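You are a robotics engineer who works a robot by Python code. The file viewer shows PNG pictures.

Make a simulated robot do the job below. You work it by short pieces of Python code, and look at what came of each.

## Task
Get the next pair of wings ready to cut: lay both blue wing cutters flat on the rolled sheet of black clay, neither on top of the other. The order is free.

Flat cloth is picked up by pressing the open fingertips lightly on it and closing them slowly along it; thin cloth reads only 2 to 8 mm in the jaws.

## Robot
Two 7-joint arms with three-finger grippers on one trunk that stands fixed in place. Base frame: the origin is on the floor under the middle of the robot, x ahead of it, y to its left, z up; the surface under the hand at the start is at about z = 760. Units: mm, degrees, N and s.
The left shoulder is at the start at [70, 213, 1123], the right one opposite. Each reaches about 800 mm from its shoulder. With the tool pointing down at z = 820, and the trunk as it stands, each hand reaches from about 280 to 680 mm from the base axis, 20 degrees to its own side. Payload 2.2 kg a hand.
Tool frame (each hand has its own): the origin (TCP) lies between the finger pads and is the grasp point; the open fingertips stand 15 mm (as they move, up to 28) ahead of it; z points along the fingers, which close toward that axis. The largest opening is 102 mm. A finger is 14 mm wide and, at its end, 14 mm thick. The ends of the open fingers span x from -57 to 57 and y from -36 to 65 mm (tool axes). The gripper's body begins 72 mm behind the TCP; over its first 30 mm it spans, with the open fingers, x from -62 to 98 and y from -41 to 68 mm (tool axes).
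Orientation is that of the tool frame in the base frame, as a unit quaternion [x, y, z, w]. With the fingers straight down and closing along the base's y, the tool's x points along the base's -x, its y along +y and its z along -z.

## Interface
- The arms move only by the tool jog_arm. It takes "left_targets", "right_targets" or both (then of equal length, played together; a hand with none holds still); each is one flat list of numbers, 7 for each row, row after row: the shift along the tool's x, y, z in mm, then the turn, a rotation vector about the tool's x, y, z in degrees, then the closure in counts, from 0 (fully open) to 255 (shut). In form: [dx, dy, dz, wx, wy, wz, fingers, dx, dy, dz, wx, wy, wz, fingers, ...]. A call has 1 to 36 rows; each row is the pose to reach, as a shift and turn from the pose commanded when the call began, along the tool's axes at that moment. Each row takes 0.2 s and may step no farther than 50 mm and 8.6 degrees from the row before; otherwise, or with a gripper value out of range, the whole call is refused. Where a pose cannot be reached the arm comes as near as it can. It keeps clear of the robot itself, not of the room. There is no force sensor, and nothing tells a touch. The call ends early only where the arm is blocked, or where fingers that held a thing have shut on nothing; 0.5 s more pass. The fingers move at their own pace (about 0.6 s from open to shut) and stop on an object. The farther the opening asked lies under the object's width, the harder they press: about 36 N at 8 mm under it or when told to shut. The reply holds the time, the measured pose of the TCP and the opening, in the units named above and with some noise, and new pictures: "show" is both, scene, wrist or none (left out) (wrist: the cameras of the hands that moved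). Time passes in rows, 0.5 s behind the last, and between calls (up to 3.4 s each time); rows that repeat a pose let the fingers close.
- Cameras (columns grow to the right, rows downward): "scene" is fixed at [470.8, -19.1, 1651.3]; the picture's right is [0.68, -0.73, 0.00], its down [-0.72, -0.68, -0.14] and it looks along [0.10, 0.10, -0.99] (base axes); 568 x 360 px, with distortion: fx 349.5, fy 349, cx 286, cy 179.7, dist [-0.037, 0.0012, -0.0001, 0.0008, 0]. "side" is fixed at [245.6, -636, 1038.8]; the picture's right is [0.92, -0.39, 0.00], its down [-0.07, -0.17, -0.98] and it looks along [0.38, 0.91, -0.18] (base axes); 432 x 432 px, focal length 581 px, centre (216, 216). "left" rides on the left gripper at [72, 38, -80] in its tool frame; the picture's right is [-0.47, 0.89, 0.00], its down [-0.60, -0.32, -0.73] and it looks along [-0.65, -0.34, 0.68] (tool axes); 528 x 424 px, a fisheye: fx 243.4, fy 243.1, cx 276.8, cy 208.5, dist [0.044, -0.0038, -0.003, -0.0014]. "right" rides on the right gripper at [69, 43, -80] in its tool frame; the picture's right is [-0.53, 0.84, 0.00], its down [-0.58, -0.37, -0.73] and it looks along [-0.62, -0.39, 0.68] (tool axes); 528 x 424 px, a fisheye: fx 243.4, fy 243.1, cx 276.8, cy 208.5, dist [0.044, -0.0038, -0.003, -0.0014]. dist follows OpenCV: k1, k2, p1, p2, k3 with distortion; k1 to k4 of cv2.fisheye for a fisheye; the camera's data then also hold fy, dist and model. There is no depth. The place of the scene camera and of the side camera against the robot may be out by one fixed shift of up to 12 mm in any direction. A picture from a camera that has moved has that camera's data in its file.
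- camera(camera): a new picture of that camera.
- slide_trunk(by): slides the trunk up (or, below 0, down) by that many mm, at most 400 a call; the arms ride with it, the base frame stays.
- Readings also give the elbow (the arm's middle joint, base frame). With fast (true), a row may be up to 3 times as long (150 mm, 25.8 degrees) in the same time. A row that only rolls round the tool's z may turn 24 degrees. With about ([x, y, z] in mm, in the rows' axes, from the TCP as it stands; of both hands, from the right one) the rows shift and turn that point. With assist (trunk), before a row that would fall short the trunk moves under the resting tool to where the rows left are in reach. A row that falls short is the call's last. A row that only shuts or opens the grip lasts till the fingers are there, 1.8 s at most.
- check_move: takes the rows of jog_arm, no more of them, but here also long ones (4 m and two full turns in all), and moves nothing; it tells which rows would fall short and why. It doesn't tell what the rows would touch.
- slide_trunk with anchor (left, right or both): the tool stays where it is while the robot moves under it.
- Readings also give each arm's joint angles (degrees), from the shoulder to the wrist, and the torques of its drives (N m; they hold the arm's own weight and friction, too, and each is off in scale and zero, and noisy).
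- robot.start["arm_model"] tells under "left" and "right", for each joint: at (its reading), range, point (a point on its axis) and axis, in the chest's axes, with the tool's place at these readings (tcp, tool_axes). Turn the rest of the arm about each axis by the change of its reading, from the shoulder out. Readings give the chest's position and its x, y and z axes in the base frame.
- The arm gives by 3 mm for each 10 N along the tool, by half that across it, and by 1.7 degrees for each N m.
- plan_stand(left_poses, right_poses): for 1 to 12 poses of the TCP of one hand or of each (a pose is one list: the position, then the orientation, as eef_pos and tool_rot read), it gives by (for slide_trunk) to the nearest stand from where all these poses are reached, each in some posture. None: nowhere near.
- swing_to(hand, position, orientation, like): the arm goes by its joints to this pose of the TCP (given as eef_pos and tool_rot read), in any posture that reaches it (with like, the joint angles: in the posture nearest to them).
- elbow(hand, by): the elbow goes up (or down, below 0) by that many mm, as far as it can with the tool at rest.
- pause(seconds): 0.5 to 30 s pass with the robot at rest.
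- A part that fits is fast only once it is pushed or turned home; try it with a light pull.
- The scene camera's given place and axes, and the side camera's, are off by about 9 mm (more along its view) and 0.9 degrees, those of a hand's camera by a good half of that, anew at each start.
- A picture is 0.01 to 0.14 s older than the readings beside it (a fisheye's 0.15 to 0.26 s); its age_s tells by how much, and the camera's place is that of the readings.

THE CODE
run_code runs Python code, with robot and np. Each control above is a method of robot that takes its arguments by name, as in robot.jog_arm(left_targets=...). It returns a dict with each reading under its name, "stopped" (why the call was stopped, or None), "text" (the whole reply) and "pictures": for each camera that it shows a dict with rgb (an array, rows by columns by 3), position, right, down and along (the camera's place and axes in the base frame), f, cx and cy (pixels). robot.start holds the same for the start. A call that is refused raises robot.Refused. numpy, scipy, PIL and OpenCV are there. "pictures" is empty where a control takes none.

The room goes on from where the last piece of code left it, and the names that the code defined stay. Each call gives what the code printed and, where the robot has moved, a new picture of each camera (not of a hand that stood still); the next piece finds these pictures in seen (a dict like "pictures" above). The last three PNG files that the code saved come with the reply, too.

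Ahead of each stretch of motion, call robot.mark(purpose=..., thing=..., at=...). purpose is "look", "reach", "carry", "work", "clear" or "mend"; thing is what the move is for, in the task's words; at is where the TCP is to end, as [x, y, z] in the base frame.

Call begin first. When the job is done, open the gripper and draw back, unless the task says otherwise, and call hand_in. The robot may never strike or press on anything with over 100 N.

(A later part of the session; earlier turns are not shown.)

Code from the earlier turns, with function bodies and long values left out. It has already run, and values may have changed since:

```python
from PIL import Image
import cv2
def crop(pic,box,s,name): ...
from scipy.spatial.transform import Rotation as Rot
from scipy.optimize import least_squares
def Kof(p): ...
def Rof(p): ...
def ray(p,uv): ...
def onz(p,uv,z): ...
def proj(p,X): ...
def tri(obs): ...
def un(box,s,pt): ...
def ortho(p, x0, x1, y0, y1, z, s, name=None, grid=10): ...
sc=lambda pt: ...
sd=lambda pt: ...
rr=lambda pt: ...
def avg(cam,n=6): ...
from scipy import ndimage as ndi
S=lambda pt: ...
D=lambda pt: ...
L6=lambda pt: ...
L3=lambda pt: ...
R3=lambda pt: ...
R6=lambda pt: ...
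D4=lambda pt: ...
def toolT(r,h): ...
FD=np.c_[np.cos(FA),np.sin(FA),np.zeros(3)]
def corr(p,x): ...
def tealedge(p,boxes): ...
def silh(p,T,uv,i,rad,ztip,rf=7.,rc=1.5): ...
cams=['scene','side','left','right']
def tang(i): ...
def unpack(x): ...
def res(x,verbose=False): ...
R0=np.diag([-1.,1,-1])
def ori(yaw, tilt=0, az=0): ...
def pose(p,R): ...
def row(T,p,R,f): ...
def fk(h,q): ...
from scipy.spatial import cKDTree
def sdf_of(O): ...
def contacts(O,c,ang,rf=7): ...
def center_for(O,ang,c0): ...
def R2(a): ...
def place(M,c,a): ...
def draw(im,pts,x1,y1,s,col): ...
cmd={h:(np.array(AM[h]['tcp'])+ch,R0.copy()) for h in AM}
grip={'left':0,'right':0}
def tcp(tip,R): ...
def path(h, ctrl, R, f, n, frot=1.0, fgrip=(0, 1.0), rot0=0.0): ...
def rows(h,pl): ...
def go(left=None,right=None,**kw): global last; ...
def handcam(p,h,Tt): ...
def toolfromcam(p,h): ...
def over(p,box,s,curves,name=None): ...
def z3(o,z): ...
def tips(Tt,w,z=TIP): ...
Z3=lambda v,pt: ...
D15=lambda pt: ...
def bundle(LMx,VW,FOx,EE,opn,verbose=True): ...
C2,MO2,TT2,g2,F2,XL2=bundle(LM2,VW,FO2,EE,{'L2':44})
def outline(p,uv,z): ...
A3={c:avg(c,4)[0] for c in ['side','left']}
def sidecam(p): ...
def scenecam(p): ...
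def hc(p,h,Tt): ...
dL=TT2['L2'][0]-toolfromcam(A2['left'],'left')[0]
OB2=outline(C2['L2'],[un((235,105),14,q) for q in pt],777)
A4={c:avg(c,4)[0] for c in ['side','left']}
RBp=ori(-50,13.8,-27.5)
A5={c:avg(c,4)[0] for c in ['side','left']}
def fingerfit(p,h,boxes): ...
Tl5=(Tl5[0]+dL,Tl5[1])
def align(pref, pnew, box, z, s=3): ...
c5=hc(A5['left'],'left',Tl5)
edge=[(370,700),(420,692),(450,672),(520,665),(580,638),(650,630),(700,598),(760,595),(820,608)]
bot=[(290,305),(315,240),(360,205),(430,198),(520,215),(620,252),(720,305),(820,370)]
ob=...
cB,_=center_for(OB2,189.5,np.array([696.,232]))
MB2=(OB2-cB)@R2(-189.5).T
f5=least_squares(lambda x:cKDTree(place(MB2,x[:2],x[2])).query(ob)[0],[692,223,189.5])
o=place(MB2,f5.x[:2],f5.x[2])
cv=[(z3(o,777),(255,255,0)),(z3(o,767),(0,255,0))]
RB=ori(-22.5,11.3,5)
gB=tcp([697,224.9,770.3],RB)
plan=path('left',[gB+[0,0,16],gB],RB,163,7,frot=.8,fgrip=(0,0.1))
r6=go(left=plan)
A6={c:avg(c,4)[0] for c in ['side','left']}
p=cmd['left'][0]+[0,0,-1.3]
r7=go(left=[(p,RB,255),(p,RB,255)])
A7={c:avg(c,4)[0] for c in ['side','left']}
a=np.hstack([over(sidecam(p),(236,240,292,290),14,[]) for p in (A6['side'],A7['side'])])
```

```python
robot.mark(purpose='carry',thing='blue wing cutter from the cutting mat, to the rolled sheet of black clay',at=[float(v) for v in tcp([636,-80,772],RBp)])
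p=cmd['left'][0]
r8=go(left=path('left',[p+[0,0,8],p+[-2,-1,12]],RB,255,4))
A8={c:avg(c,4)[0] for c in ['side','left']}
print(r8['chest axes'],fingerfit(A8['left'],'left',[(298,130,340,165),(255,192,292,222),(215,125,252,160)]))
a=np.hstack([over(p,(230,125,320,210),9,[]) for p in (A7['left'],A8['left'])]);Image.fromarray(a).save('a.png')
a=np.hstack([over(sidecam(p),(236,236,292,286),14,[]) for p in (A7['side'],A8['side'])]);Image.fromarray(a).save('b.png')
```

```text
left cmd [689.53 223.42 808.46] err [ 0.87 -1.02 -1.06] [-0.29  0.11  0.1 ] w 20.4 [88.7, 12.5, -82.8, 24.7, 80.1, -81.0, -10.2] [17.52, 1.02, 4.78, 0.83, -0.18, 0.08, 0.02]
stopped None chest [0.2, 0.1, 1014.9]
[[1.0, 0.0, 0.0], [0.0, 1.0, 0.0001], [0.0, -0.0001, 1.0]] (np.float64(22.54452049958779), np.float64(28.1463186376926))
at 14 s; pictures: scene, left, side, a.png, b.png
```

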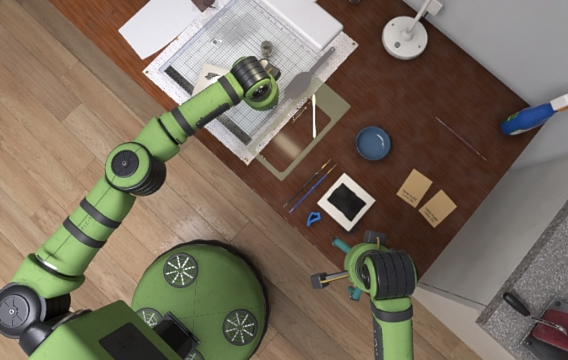

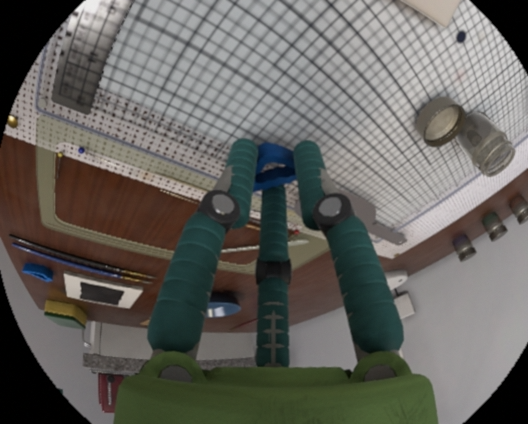

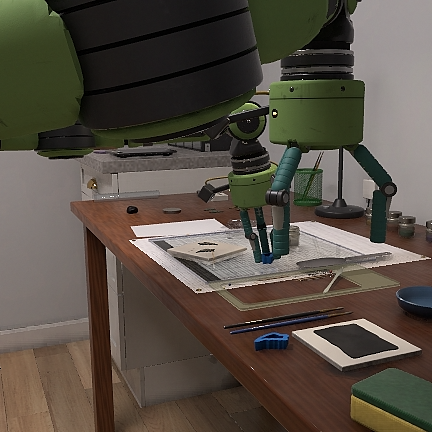

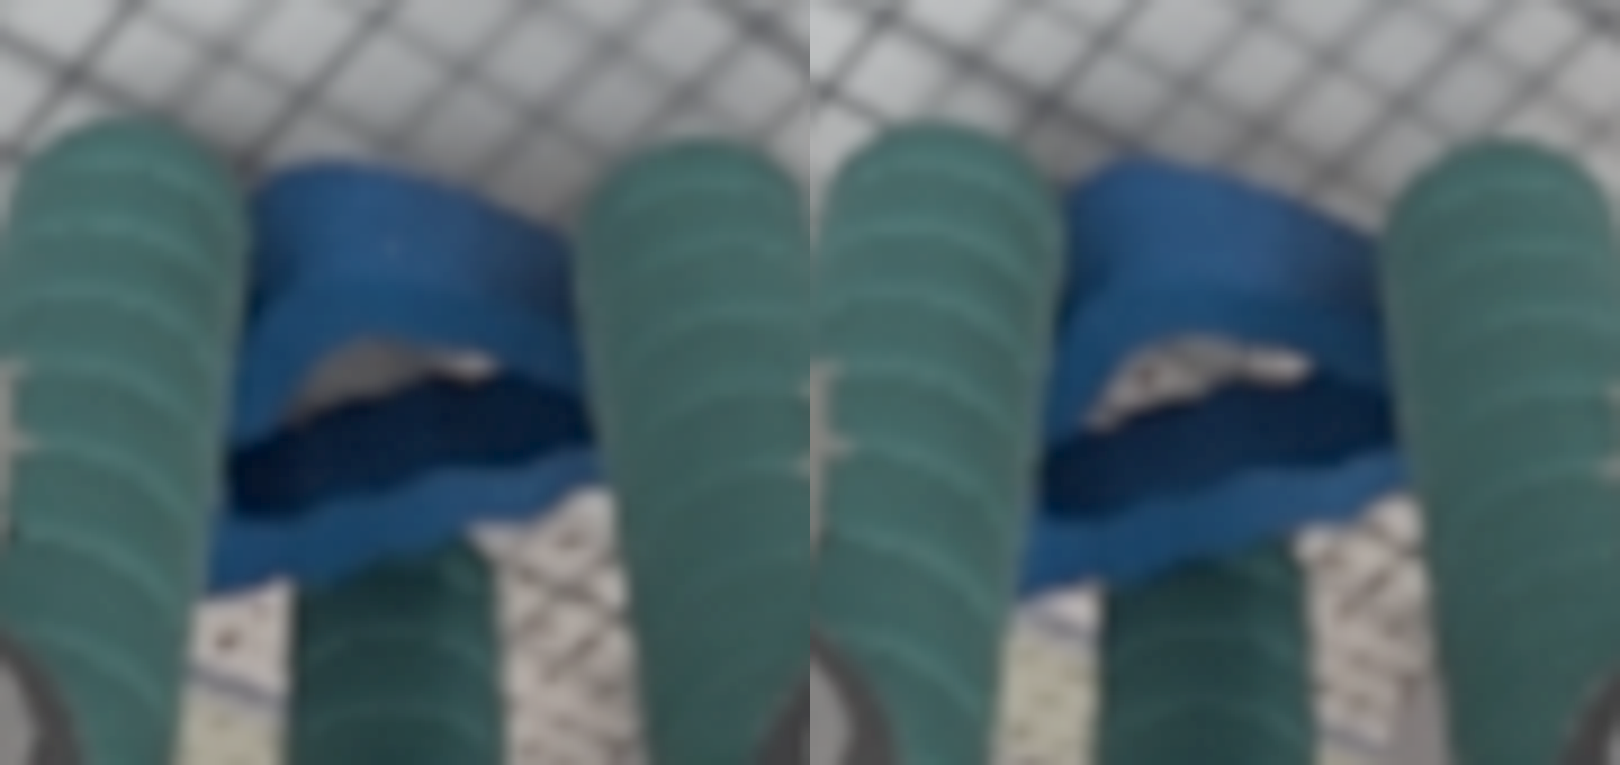

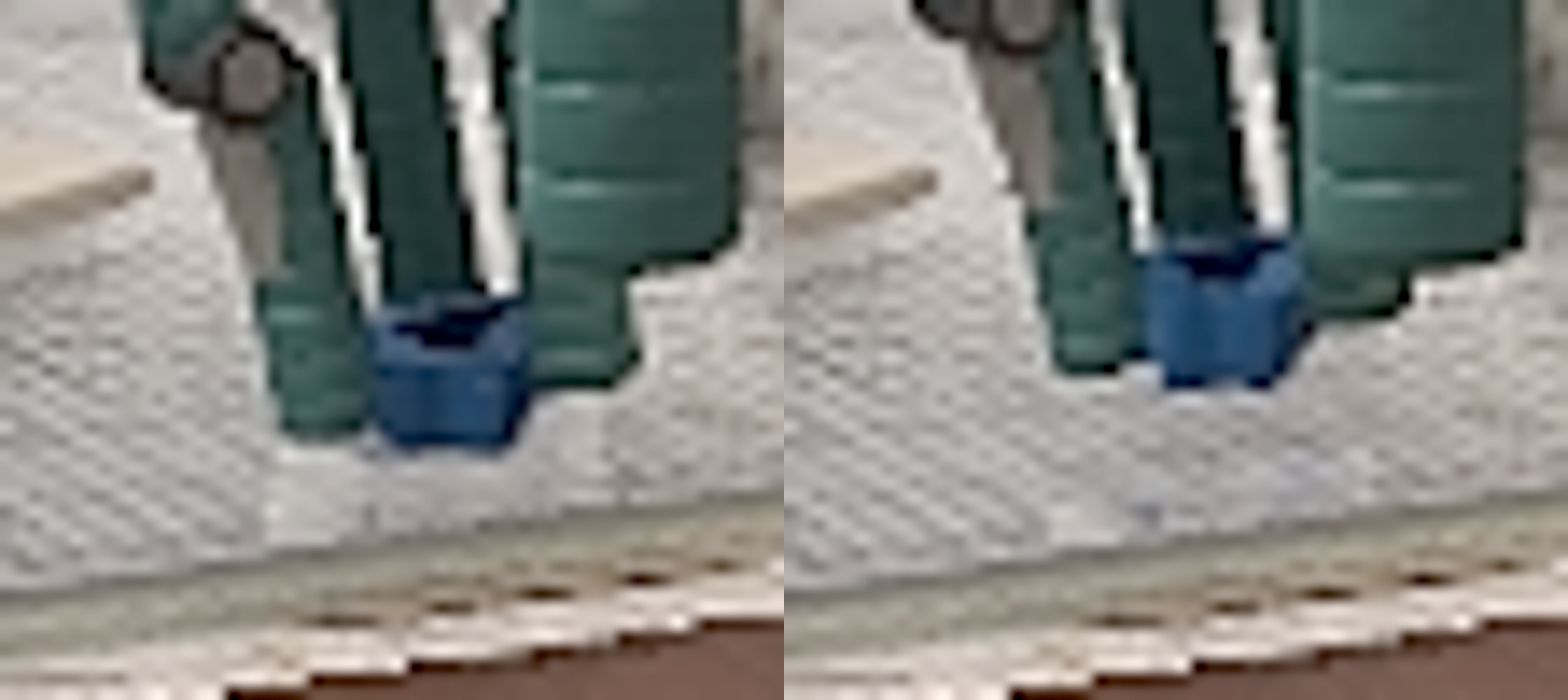

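```python
RBp=ori(-52,14.3,-27.3)
hB=tcp([636.5,-79.5,786],RBp); p=cmd['left'][0]
plan=path('left',[p+[-6,-4,55],(p+hB)/2+[25,0,45],hB+[-6,4,50],hB],RBp,255,16)
print(np.array([np.r_[w[0]+w[1][:,2]*28,np.linalg.norm(w[0]-w[1][:,2]*213.5-[70,213.3,1014.9])] for w in plan]).round())
ck=robot.check_move(left_targets=rows('left',plan))['text']; print(ck)
if ck.startswith('every'):
    r9=go(left=plan)
    A9={c:avg(c,4)[0] for c in cams}
```

```text
[[695. 223. 785. 577.]
 [694. 219. 794. 576.]
 [692. 206. 805. 574.]
 [690. 187. 814. 572.]
 [687. 162. 820. 570.]
 [683. 134. 824. 569.]
 [678. 103. 826. 568.]
 [672.  72. 827. 567.]
 [666.  41. 826. 568.]
 [659.  11. 824. 569.]
 [652. -16. 821. 570.]
 [645. -41. 816. 572.]
 [640. -61. 809. 575.]
 [637. -74. 799. 576.]
 [636. -79. 790. 578.]
 [636. -80. 786. 578.]]
every row is in reach
left cmd [630.35 -76.33 813.13] err [1.55 2.63 1.67] [-0.1   0.11 -0.01] w 19.9 [89.4, -16.0, -84.8, 23.4, 82.0, -77.7, -12.4] [14.97, 0.46, 4.91, 0.55, -0.13, 0.14, 0.04]
stopped None chest [0.2, 0.2, 1017.2]
at 17 s; pictures: scene, left, side
```

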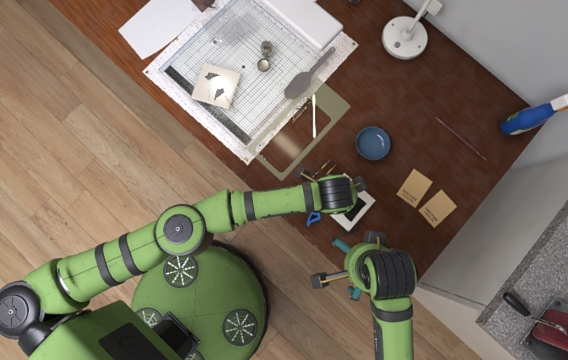

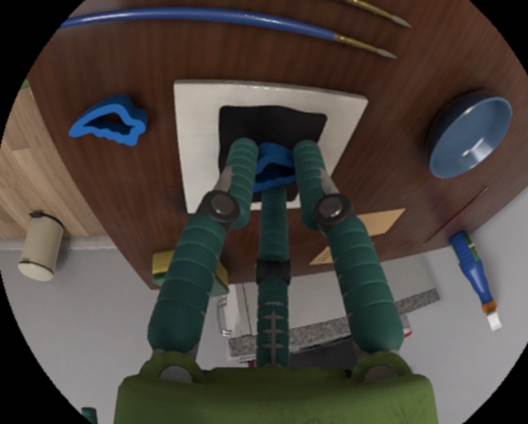

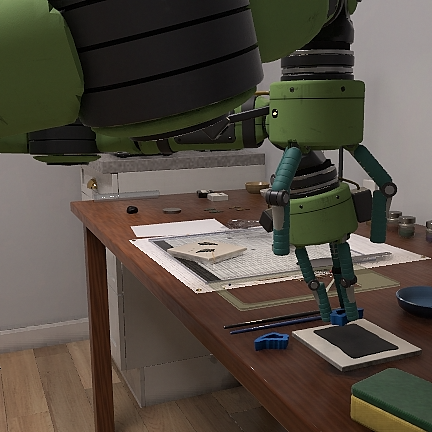

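```python
Tl9=toolfromcam(A9['left'],'left'); Tl9=(Tl9[0]+dL,Tl9[1]); print(Tl9[0]+Tl9[1][:,2]*28)
quad=lambda k:np.array([XL2[k+s] for s in('_nl','_fl','_fr','_nr')])
over(hc(A9['left'],'left',Tl9),(160,65,380,225),7,[],'a.png')
over(sidecam(A9['side']),(285,290,425,380),11,tips(Tl9,22.5,28.2),'b.png')
over(A9['right'],(310,40,450,190),8,[],'c.png');
```

```text
[636.87 -76.49 789.44]
at 17 s; pictures: a.png, b.png, c.png
```

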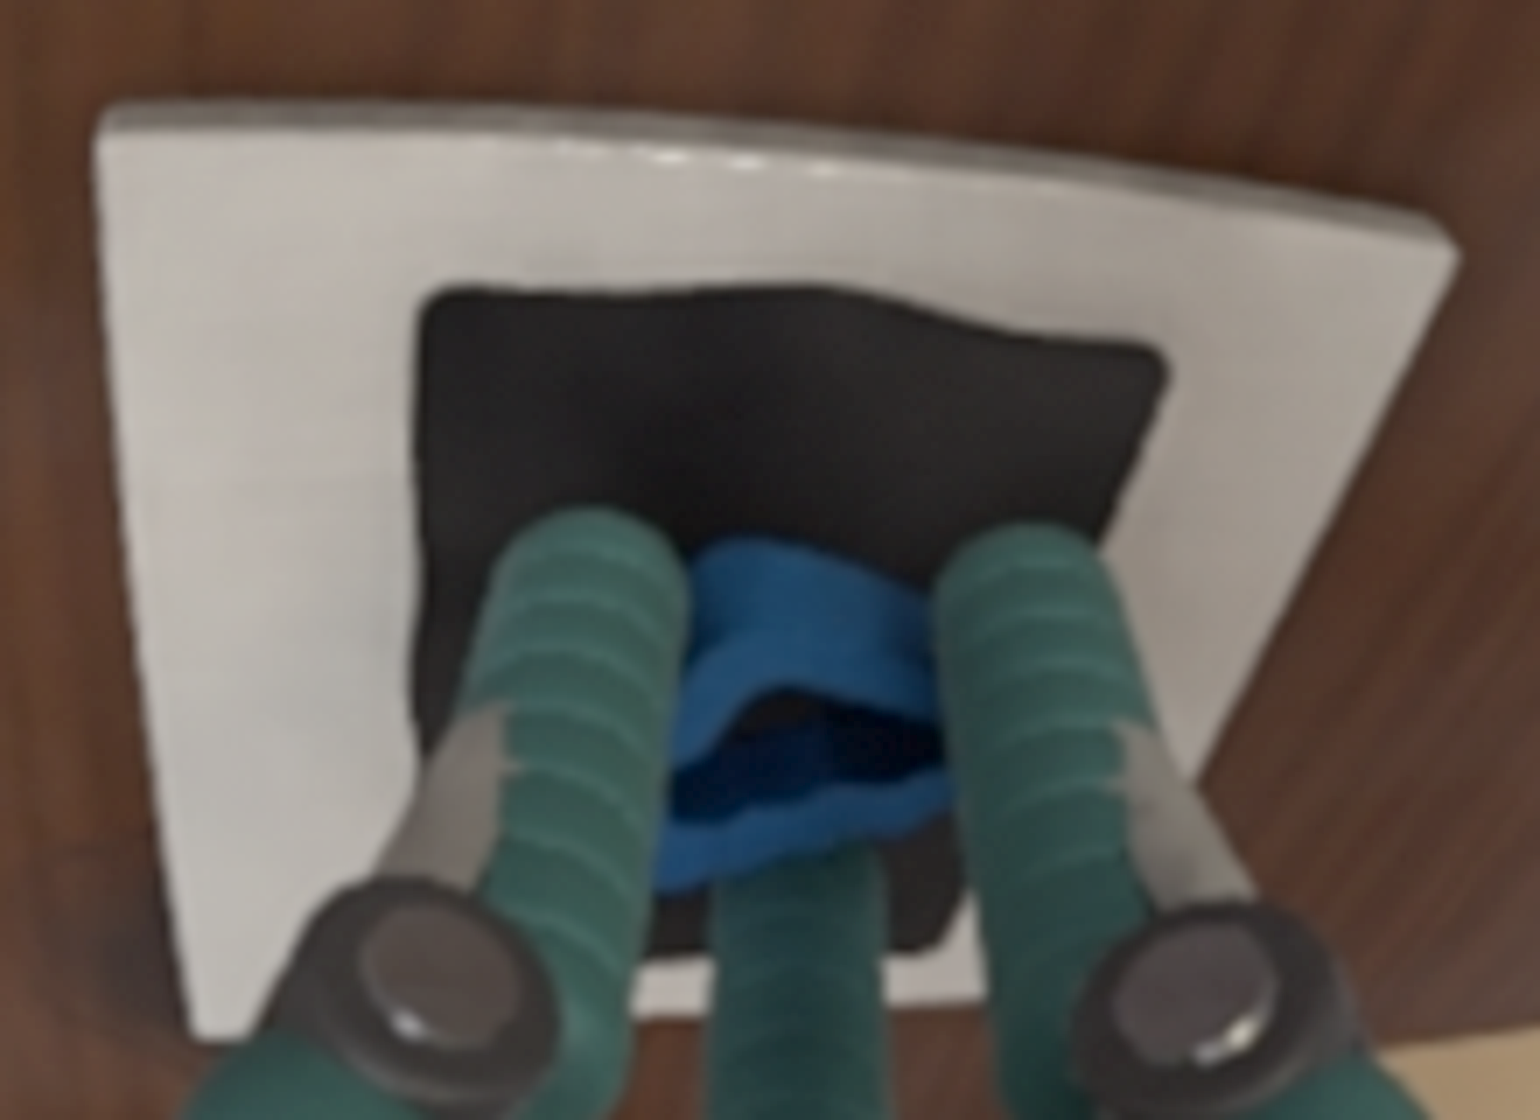

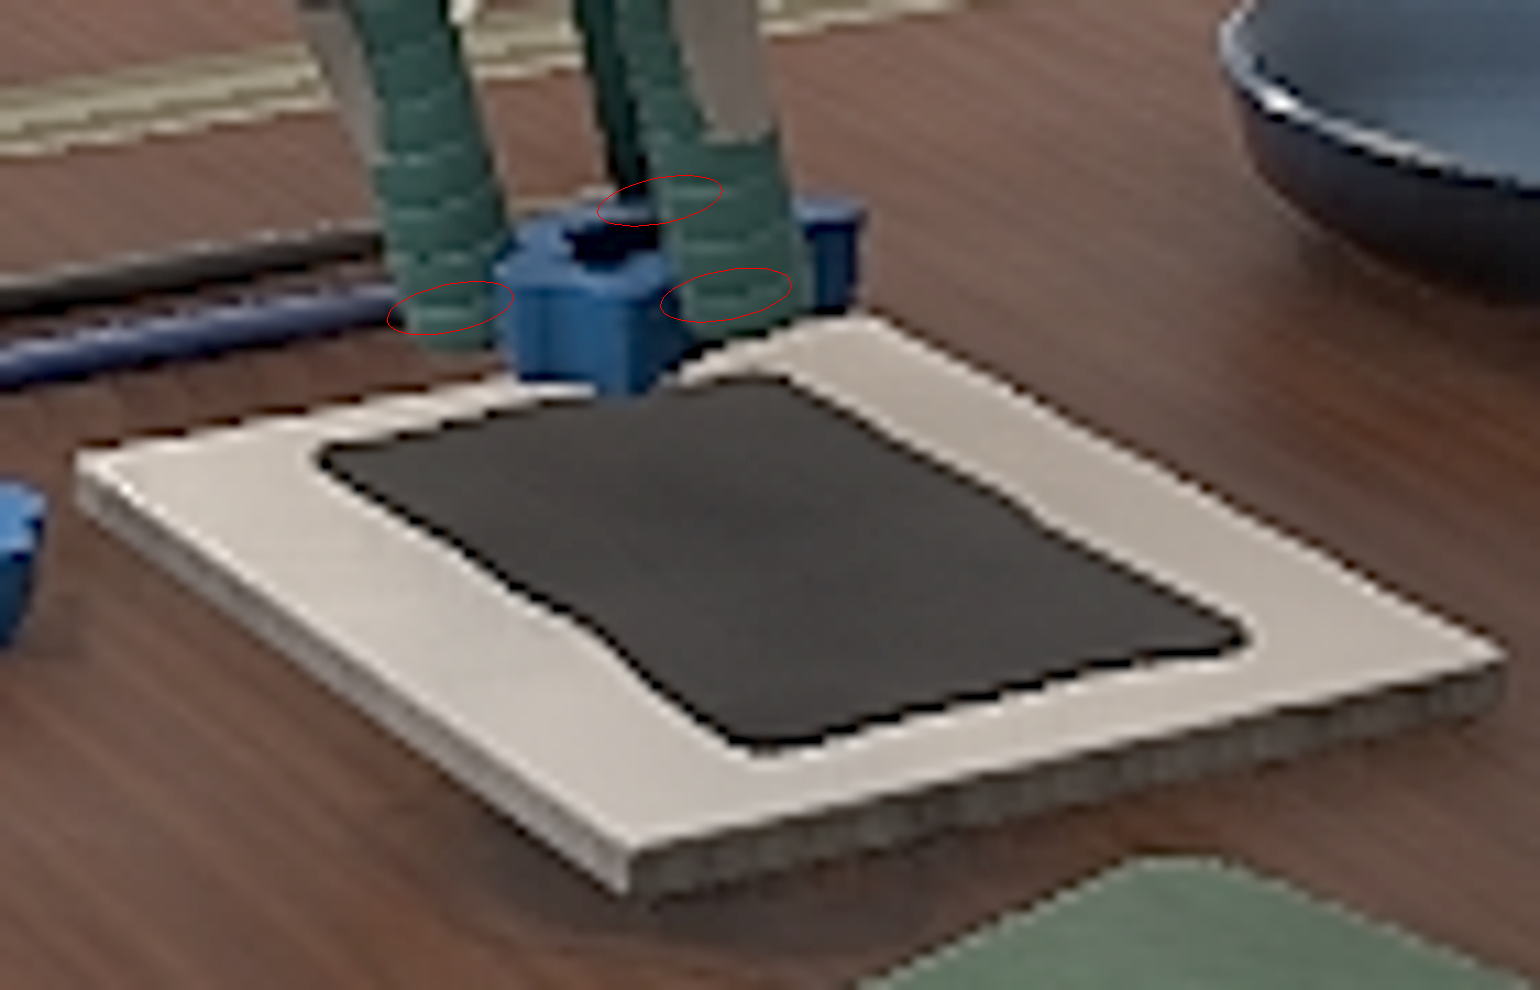

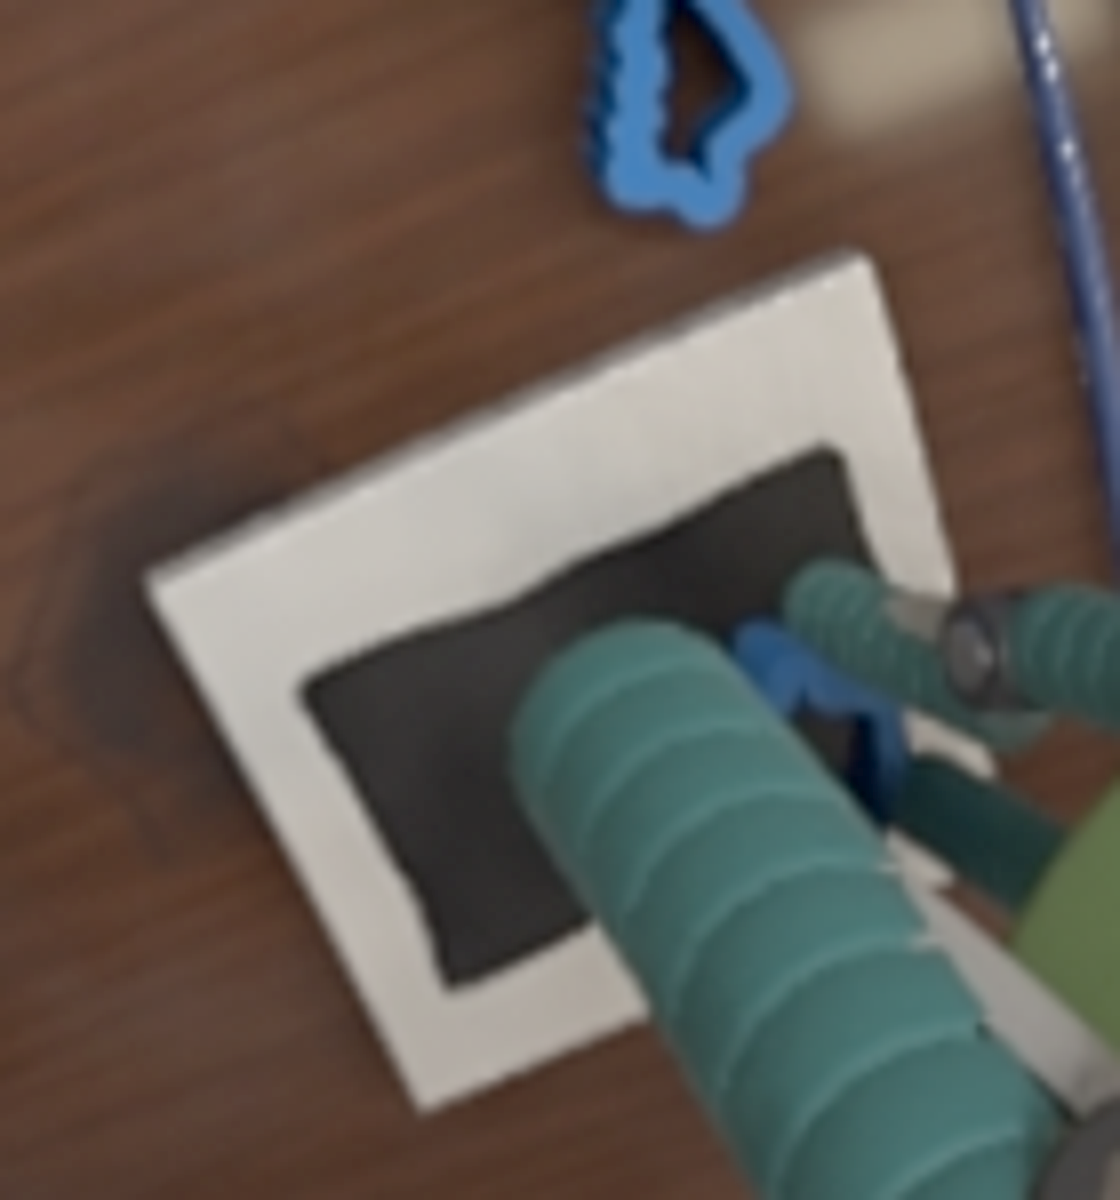

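```python
def pnp(p,h,Tt,obs,sideobs=(),w=22.5,sr=.25):
    def mk(x): return (Tt[0]+x[:3],Rot.from_rotvec(np.radians(x[3:])).as_matrix()@Tt[1])
    def f(x):
        Tn=mk(x); q=hc(p,h,Tn); r=[(proj(q,XL2[n] if isinstance(n,str) else n)[0]-uv)/.5 for n,uv in obs]
        r+=[(proj(C2['side'],Tn[0]+Tn[1]@(FD[i]*(w/2+7)+[0,0,28.2]))[0]-uv)/.5 for i,uv in sideobs]
        return np.r_[np.ravel(r),x[:3]/4,x[3:]/sr]
    s=least_squares(f,np.zeros(6),loss='soft_l1'); print('pnp',s.x,s.fun[:-6]*.5); return mk(s.x)
U7=lambda q:un((160,65),7,q); U11=lambda q:un((285,290),11,q)
T9=pnp(A9['left'],'left',Tl9,[('t_nl',U7((94,139))),('t_fl',U7((1464,254))),('t_nr',U7((193,1042)))],[(2,U11((462,330))),(1,U11((746,320)))])
tip9=T9[0]+T9[1][:,2]*28; print('tip',tip9,'off',T9[0]-cmd['left'][0])
c9=hc(A9['left'],'left',T9)
topL=[U7(q) for q in[(660,897),(710,880),(750,875),(800,850),(850,843),(900,838),(945,812),(700,680),(750,645),(800,638),(860,648),(915,668)]]
botL=[U7(q) for q in[(700,562),(740,537),(800,543),(870,572),(925,598)]]
topS=[U11(q) for q in[(866,208),(620,295),(500,275),(600,207),(530,218)]]
botS=[U11(q) for q in[(615,392),(858,303)]]
def cut3(M,x,z): 
    return z3(M,z)@(Rot.from_rotvec(np.radians([x[3],x[4],0]))*Rot.from_euler('z',x[5],degrees=True)).as_matrix().T+x[:3]
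def f(x):
    return np.concatenate([cKDTree(proj(c,cut3(MB2,x,z))).query(u)[0] for c,z,u in[(c9,0,topL),(c9,-10.5,botL),(C2['side'],0,topS),(C2['side'],-10.5,botS)]])
s9=least_squares(f,[tip9[0]-1,tip9[1],tip9[2]+4,-3,-5,158],diff_step=None,x_scale=1); print(s9.x,s9.fun)
cv=[(cut3(MB2,s9.x,0),(255,255,0)),(cut3(MB2,s9.x,-10.5),(0,255,0))]+tips(T9,22.5,28.2)
b=cut3(MB2,s9.x,-11); print('bottom',b.min(0),b.max(0))
over(c9,(200,95,345,215),7,cv,'a.png'); over(sidecam(A9['side']),(285,290,425,380),9,cv,'b.png')
im=ortho(c9,580,700,-165,-35,765,7); draw(im,b,700,-35,7,(0,255,255)); Image.fromarray(im).save('c.png')
```

```text
pnp [ 2.47 -1.3  -2.77 -0.12  0.14  0.27] [ 0.64  0.39 -0.22 -0.36  0.13  0.13  1.14  0.21  0.49 -0.08]
tip [639.29 -77.82 786.66] off [2.91 1.71 0.68]
[638.94 -77.74 792.99  -2.66  -1.32 154.25] [1.27 0.15 0.54 0.66 0.3  0.64 0.39 0.87 0.44 0.04 0.09 0.24 0.21 1.52
 0.95 0.21 0.32 0.61 0.4  0.78 0.17 0.22 0.74 0.04]
bottom [621.13 -93.47 781.38] [664.58 -67.7  782.93]
at 17 s; pictures: a.png, b.png, c.png
```

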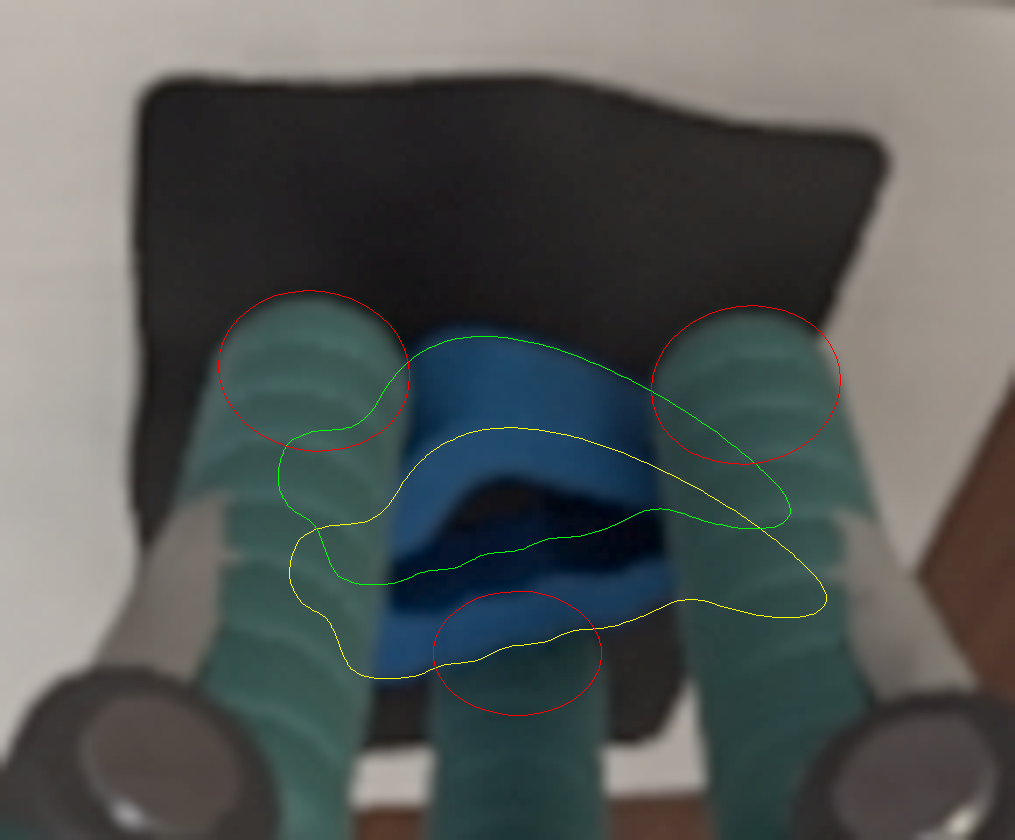

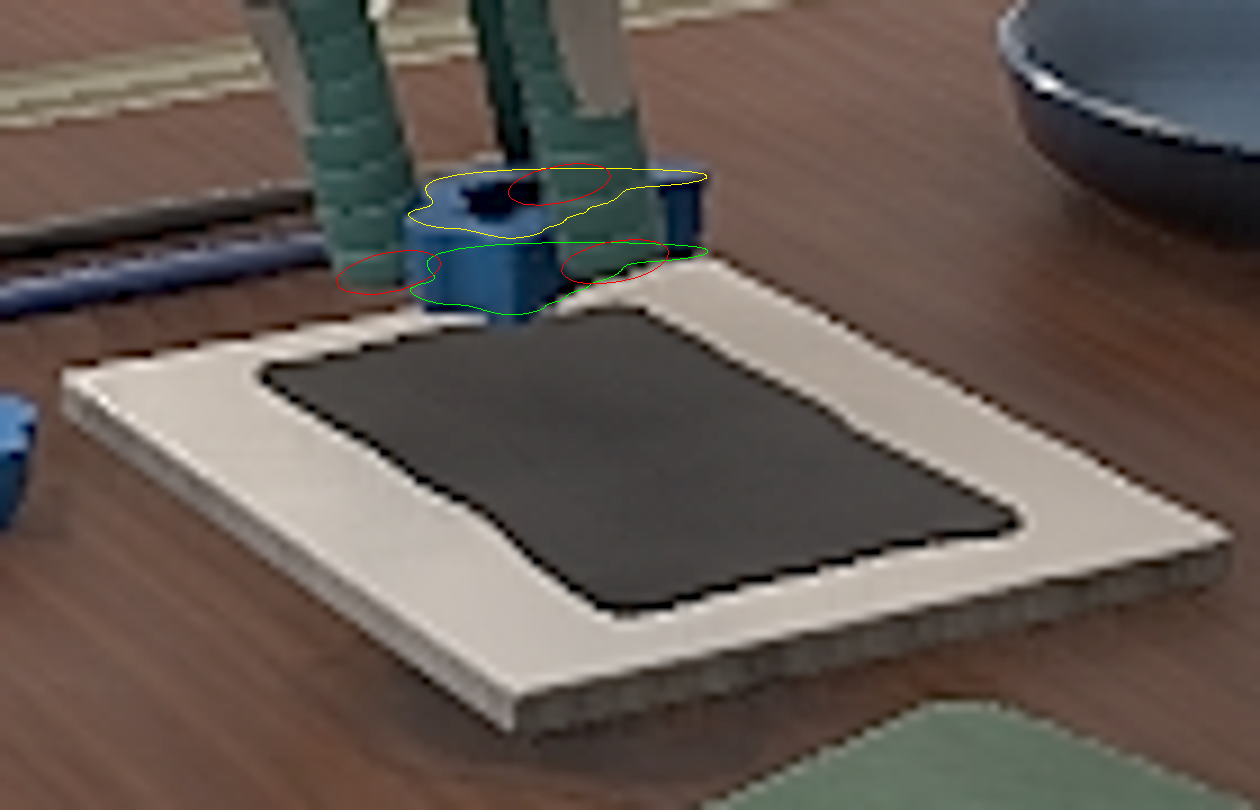

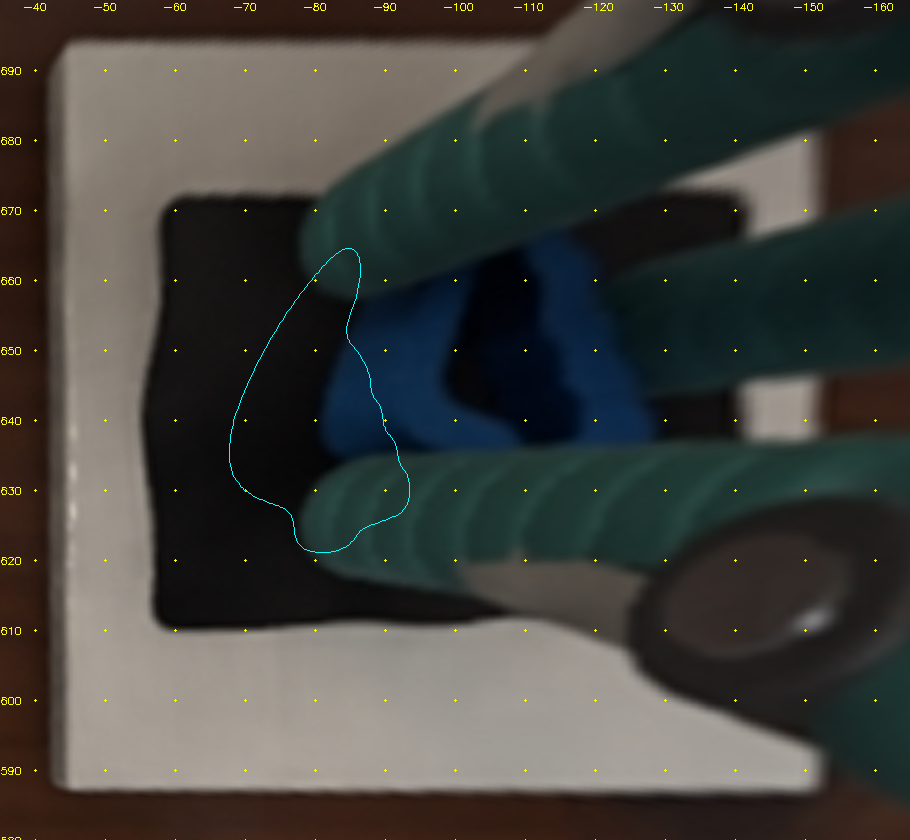

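```python
p=cmd['left'][0]
r10=go(left=path('left',[p+[-1.3,0,-14.6]],RBp,255,5))
A10={c:avg(c,4)[0] for c in ['side','left']}; print(r10['chest axes'])
x=s9.x+[-1.3,0,-14.6,0,0,0]
cv=[(cut3(MB2,x,0),(255,255,0)),(z3(cut3(MB2,x,-11)[:,:2],765.5),(0,255,0))]
over(sidecam(A10['side']),(285,290,425,380),11,cv,'a.png');over(A10['left'],(160,65,380,225),6,[],'b.png');
```

```text
left cmd [629.05 -76.33 798.53] err [ 0.55 -0.47  2.47] [-0.1   0.11 -0.01] w 19.9 [87.8, -15.0, -85.2, 25.8, 81.0, -76.6, -10.9] [14.26, 1.18, 4.45, 0.92, -0.26, 0.12, 0.09]
stopped None chest [0.1, 0.2, 1017.3]
[[1.0, 0.0, 0.0001], [0.0, 1.0, 0.0], [-0.0001, 0.0, 1.0]]
at 19 s; pictures: scene, left, side, a.png, b.png
```

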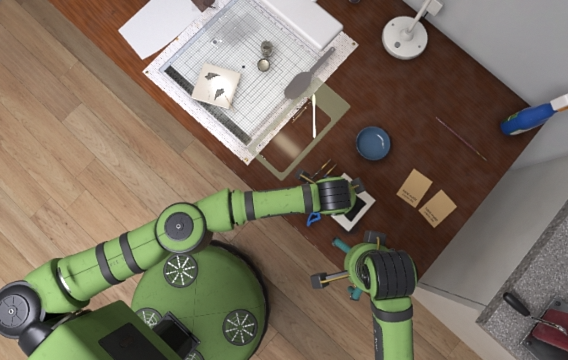

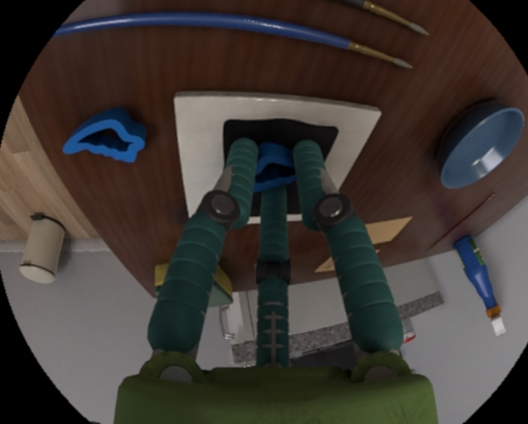

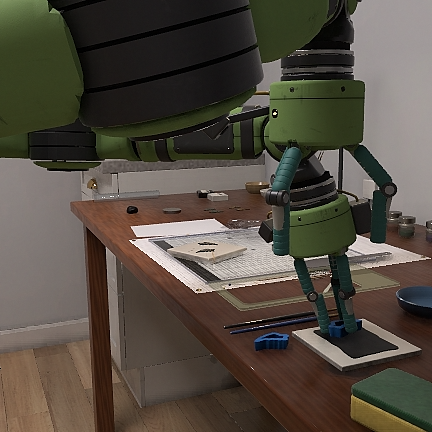

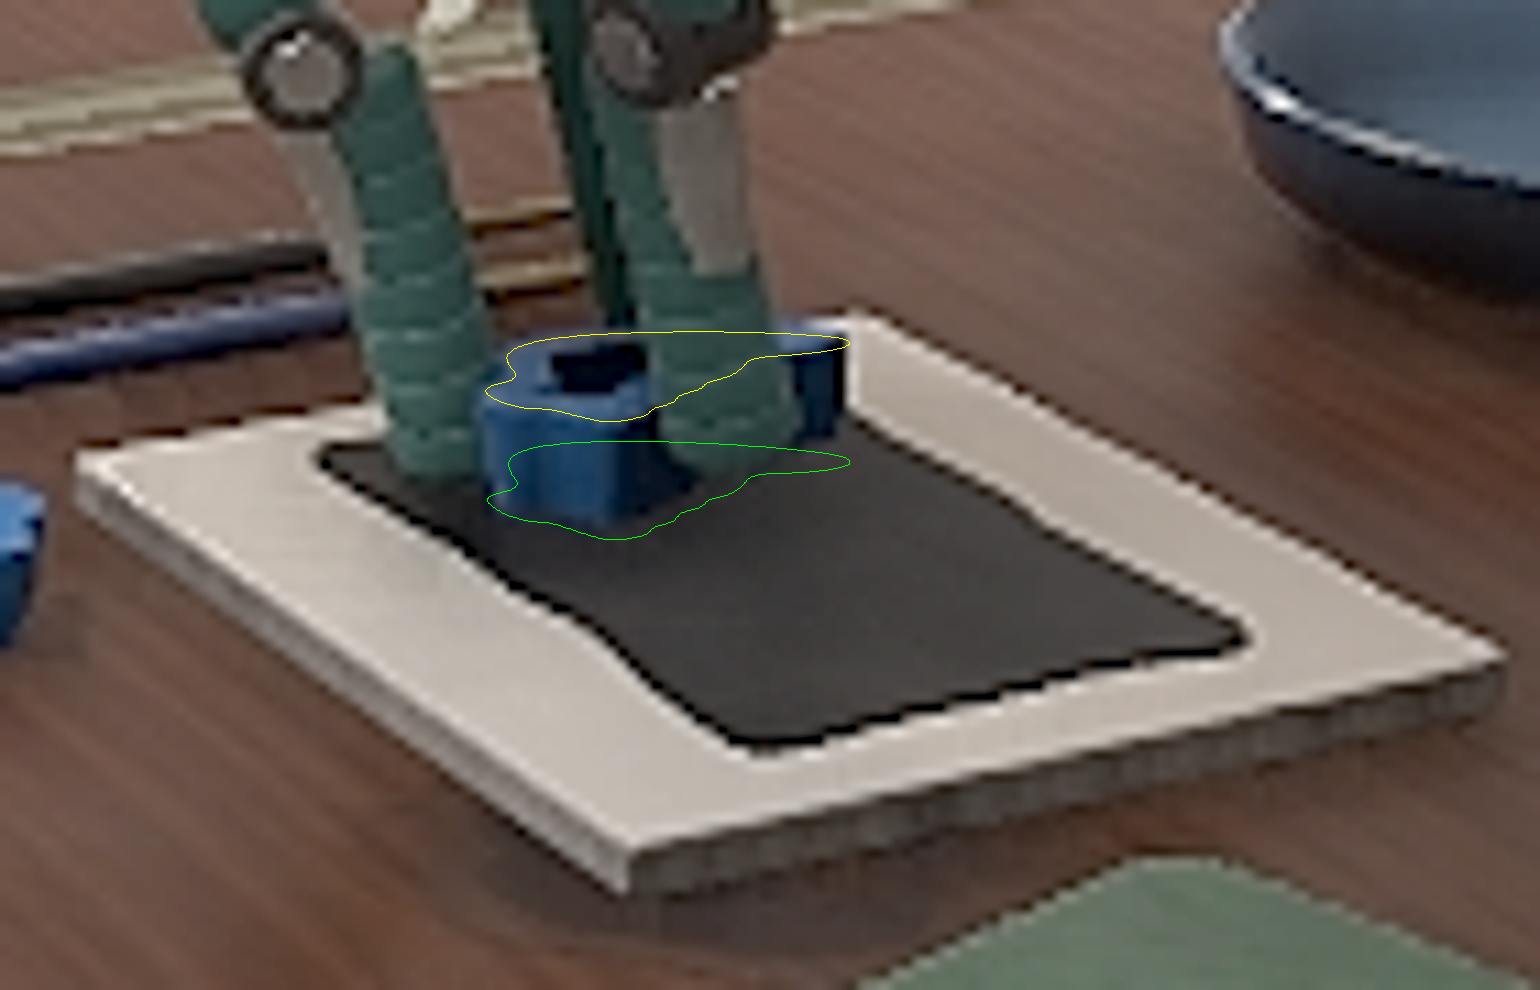

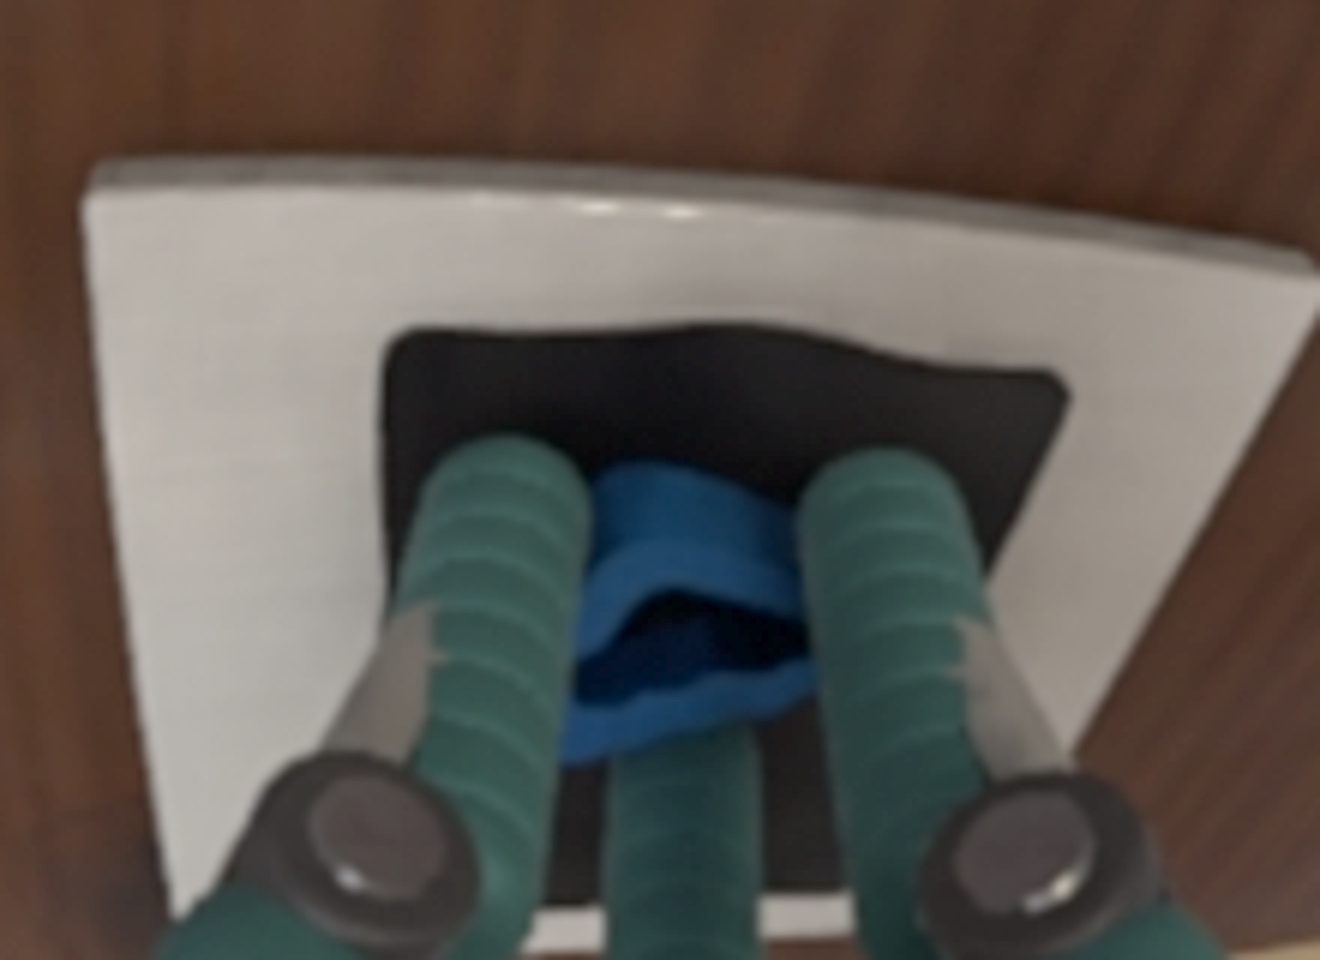

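```python
MA2=MB2*[1,-1]
def silfit(views,M,x0,ztop,h=11.):
    # fit the outline of the extruded cutter to the blue mask's outer edge
    dat=[]
    for c,box in views:
        s=6; im=cv2.resize(c['rgb'][box[1]:box[3],box[0]:box[2]].astype(np.float32),None,fx=s,fy=s,interpolation=cv2.INTER_CUBIC)
        m=((im[...,2]-im[...,0])/(im.mean(2)+15)>0.42)&(im[...,2]>im[...,1]*1.15)
        cs,_=cv2.findContours(m.astype(np.uint8),cv2.RETR_EXTERNAL,cv2.CHAIN_APPROX_NONE); k=max(cs,key=len)[::8,0]
        dat.append((c,box,s,m.shape,k))
    def f(x):
        r=[]
        for c,box,s,sh,k in dat:
            o=place(M,x[:2],x[2])[::3]; mm=np.zeros(sh,np.uint8)
            for z in np.linspace(ztop-h,ztop,14): cv2.fillPoly(mm,[np.round(((proj(c,z3(o,z))-box[:2]+.5)*s-.5)*16).astype(np.int32)],1,shift=4)
            d=ndi.distance_transform_edt(1-mm)-ndi.distance_transform_edt(mm); r.append(d[k[:,1],k[:,0]]/s)
        return np.concatenate(r)
    from scipy.optimize import minimize
    so=minimize(lambda x:np.sqrt(1+f(x)**2).sum(),x0,method='Nelder-Mead',options=dict(initial_simplex=np.array(x0)+np.vstack([np.zeros(3),np.diag([2,2,4])]),xatol=.05,fatol=.01))
    return so.x,f(so.x).mean(),f(so.x).std()
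print(silfit([(c9,(60,85,160,155))],MA2,[552,-63,21],770.4))
print(silfit([(C2['R1'],(372,15,420,78))],MA2,[552,-63,21],770.4))
fA=silfit([(c9,(60,85,160,155)),(C2['R1'],(372,15,420,78)),(C2['side'],(248,325,292,357))],MA2,[552,-63,21],770.4); print(fA)
RA=ori(fA[0][2]-90,2,-6); preA=tcp([fA[0][0]-1,fA[0][1],795],RA)
RLh=ori(-15,6,0); pL=cmd['left'][0]; endL=np.array([560,235,905.])
g0=grip['left']; grip['left']=166
planL=[(pL,RBp,166)]+path('left',[pL+[0,0,50],pL+[-15,5,105],endL+[20,-130,0],endL],RLh,166,14,rot0=0.15); grip['left']=g0
pR=cmd['right'][0]
planR=[(pR,R0,0)]*7+path('right',[preA+[-5,-15,95],preA],RA,155,14,frot=.95,fgrip=(0,.6))
planL+= [planL[-1]]*(len(planR)-len(planL))
print(np.array([np.r_[a[0],b[0],np.linalg.norm((a[0]-b[0])[:2])] for a,b in zip(planL,planR)]).round())
print(robot.check_move(left_targets=rows('left',planL),right_targets=rows('right',planR))['text']); print(cmd['right'][0],r10['right_eef_pos'],r9['right_eef_pos'])
```

```text
(array([553.05, -61.54,  20.43]), np.float64(-0.3942060696414758), np.float64(0.7777977479950333))
(array([552.44, -62.41,  19.1 ]), np.float64(-0.26026094900389285), np.float64(0.5281657263449397))
(array([552.73, -61.76,  20.45]), np.float64(-0.31855901993484786), np.float64(0.7789456714395153))
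[[ 629.  -76.  799.  528. -184.  929.  147.]
 [ 629.  -76.  804.  528. -184.  929.  147.]
 [ 628.  -75.  819.  528. -184.  929.  147.]
 [ 625.  -69.  841.  528. -184.  929.  150.]
 [ 618.  -51.  863.  528. -184.  929.  160.]
 [ 610.  -21.  880.  528. -184.  929.  182.]
 [ 601.   14.  890.  528. -184.  929.  211.]
 [ 593.   52.  897.  529. -181.  929.  242.]
 [ 585.   91.  901.  530. -174.  928.  270.]
 [ 578.  128.  903.  532. -163.  926.  295.]
 [ 572.  162.  904.  534. -149.  923.  314.]
 [ 567.  192.  905.  537. -134.  917.  327.]
 [ 563.  215.  905.  539. -118.  910.  333.]
 [ 561.  230.  905.  542. -102.  899.  332.]
 [ 560.  235.  905.  545.  -89.  886.  324.]
 [ 560.  235.  905.  547.  -78.  872.  314.]
 [ 560.  235.  905.  548.  -71.  857.  306.]
 [ 560.  235.  905.  549.  -66.  843.  301.]
 [ 560.  235.  905.  550.  -63.  833.  299.]
 [ 560.  235.  905.  551.  -62.  826.  297.]
 [ 560.  235.  905.  551.  -62.  823.  297.]]
every row is in reach
[ 528.5 -183.6  928.8] [529.5, -183.2, 930.3] [529.6, -183.0, 930.3]
at 19 s; pictures: scene, side
```

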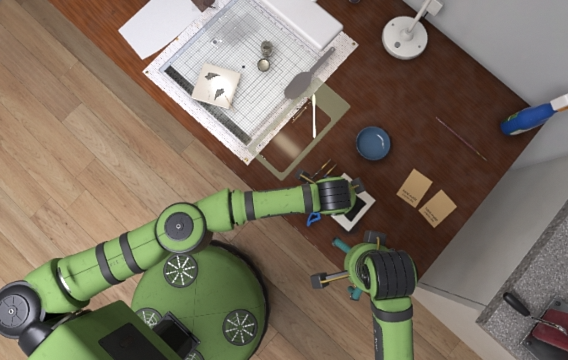

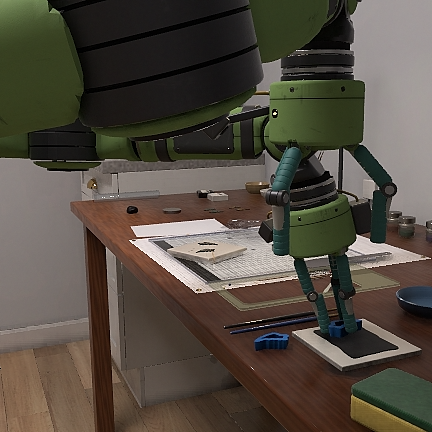

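```python
robot.mark(purpose='clear',thing='first blue wing cutter, on the black clay',at=[float(v) for v in endL])
r11=go(left=[(pL,RBp,166)])
if r11['left_grip_width']>29:
    planL=path('left',[pL+[0,0,50],pL+[-15,5,105],endL+[20,-130,0],endL],RLh,0,14,rot0=0.15,fgrip=(.4,.8))
    planR=[(pR,R0,0)]*6+path('right',[preA+[-5,-15,95],preA],RA,155,14,frot=.95,fgrip=(0,.6))
    planL+=[planL[-1]]*(len(planR)-len(planL))
    robot.mark(purpose='reach',thing='second blue wing cutter, beside the tile (the left hand draws back)',at=[float(v) for v in tcp([fA[0][0],fA[0][1],762],RA)])
    r12=go(left=planL,right=planR)
    A12={c:avg(c,4)[0] for c in cams}
    TR=toolT(r12,'right')
    oA=place(MA2,fA[0][:2],fA[0][2]); cv=[(z3(oA,770.4),(255,255,0)),(z3(oA,760),(0,255,0))]+tips(TR,r12['right_grip_width']+2.2,28)
    over(hc(A12['right'],'right',TR),(195,95,455,245),6,cv,'a.png'); over(sidecam(A12['side']),(235,285,425,380),8,cv,'b.png')
```

```text
left cmd [629.05 -76.33 798.53] err [ 1.15 -0.17  3.27] [-0.1   0.11 -0.01] w 33.1 [87.9, -14.9, -85.1, 26.0, 80.9, -76.6, -10.8] [13.68, 1.11, 4.35, 1.0, -0.12, -0.06, 0.08]
stopped None chest [-0.0, 0.3, 1017.2]
left cmd [560. 235. 905.] err [ 0.5 -0.5  1.5] [-0.11 -0.11 -0.08] w 100.1 [98.3, 41.0, -83.4, 80.8, 90.5, -98.2, 24.9] [13.49, 0.36, 8.47, -0.09, -0.25, -0.06, 0.08]
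right cmd [550.76 -61.66 822.98] err [0.74 0.06 1.22] [0.05 0.15 0.08] w 37.6 [93.8, 17.6, -91.9, 74.0, -88.1, 89.5, -54.1] [16.7, -0.29, 3.86, -3.66, -0.59, -0.46, 0.03]
stopped None chest [-0.6, -0.1, 1013.6]
at 24 s; pictures: scene, right, left, side, a.png, b.png
```

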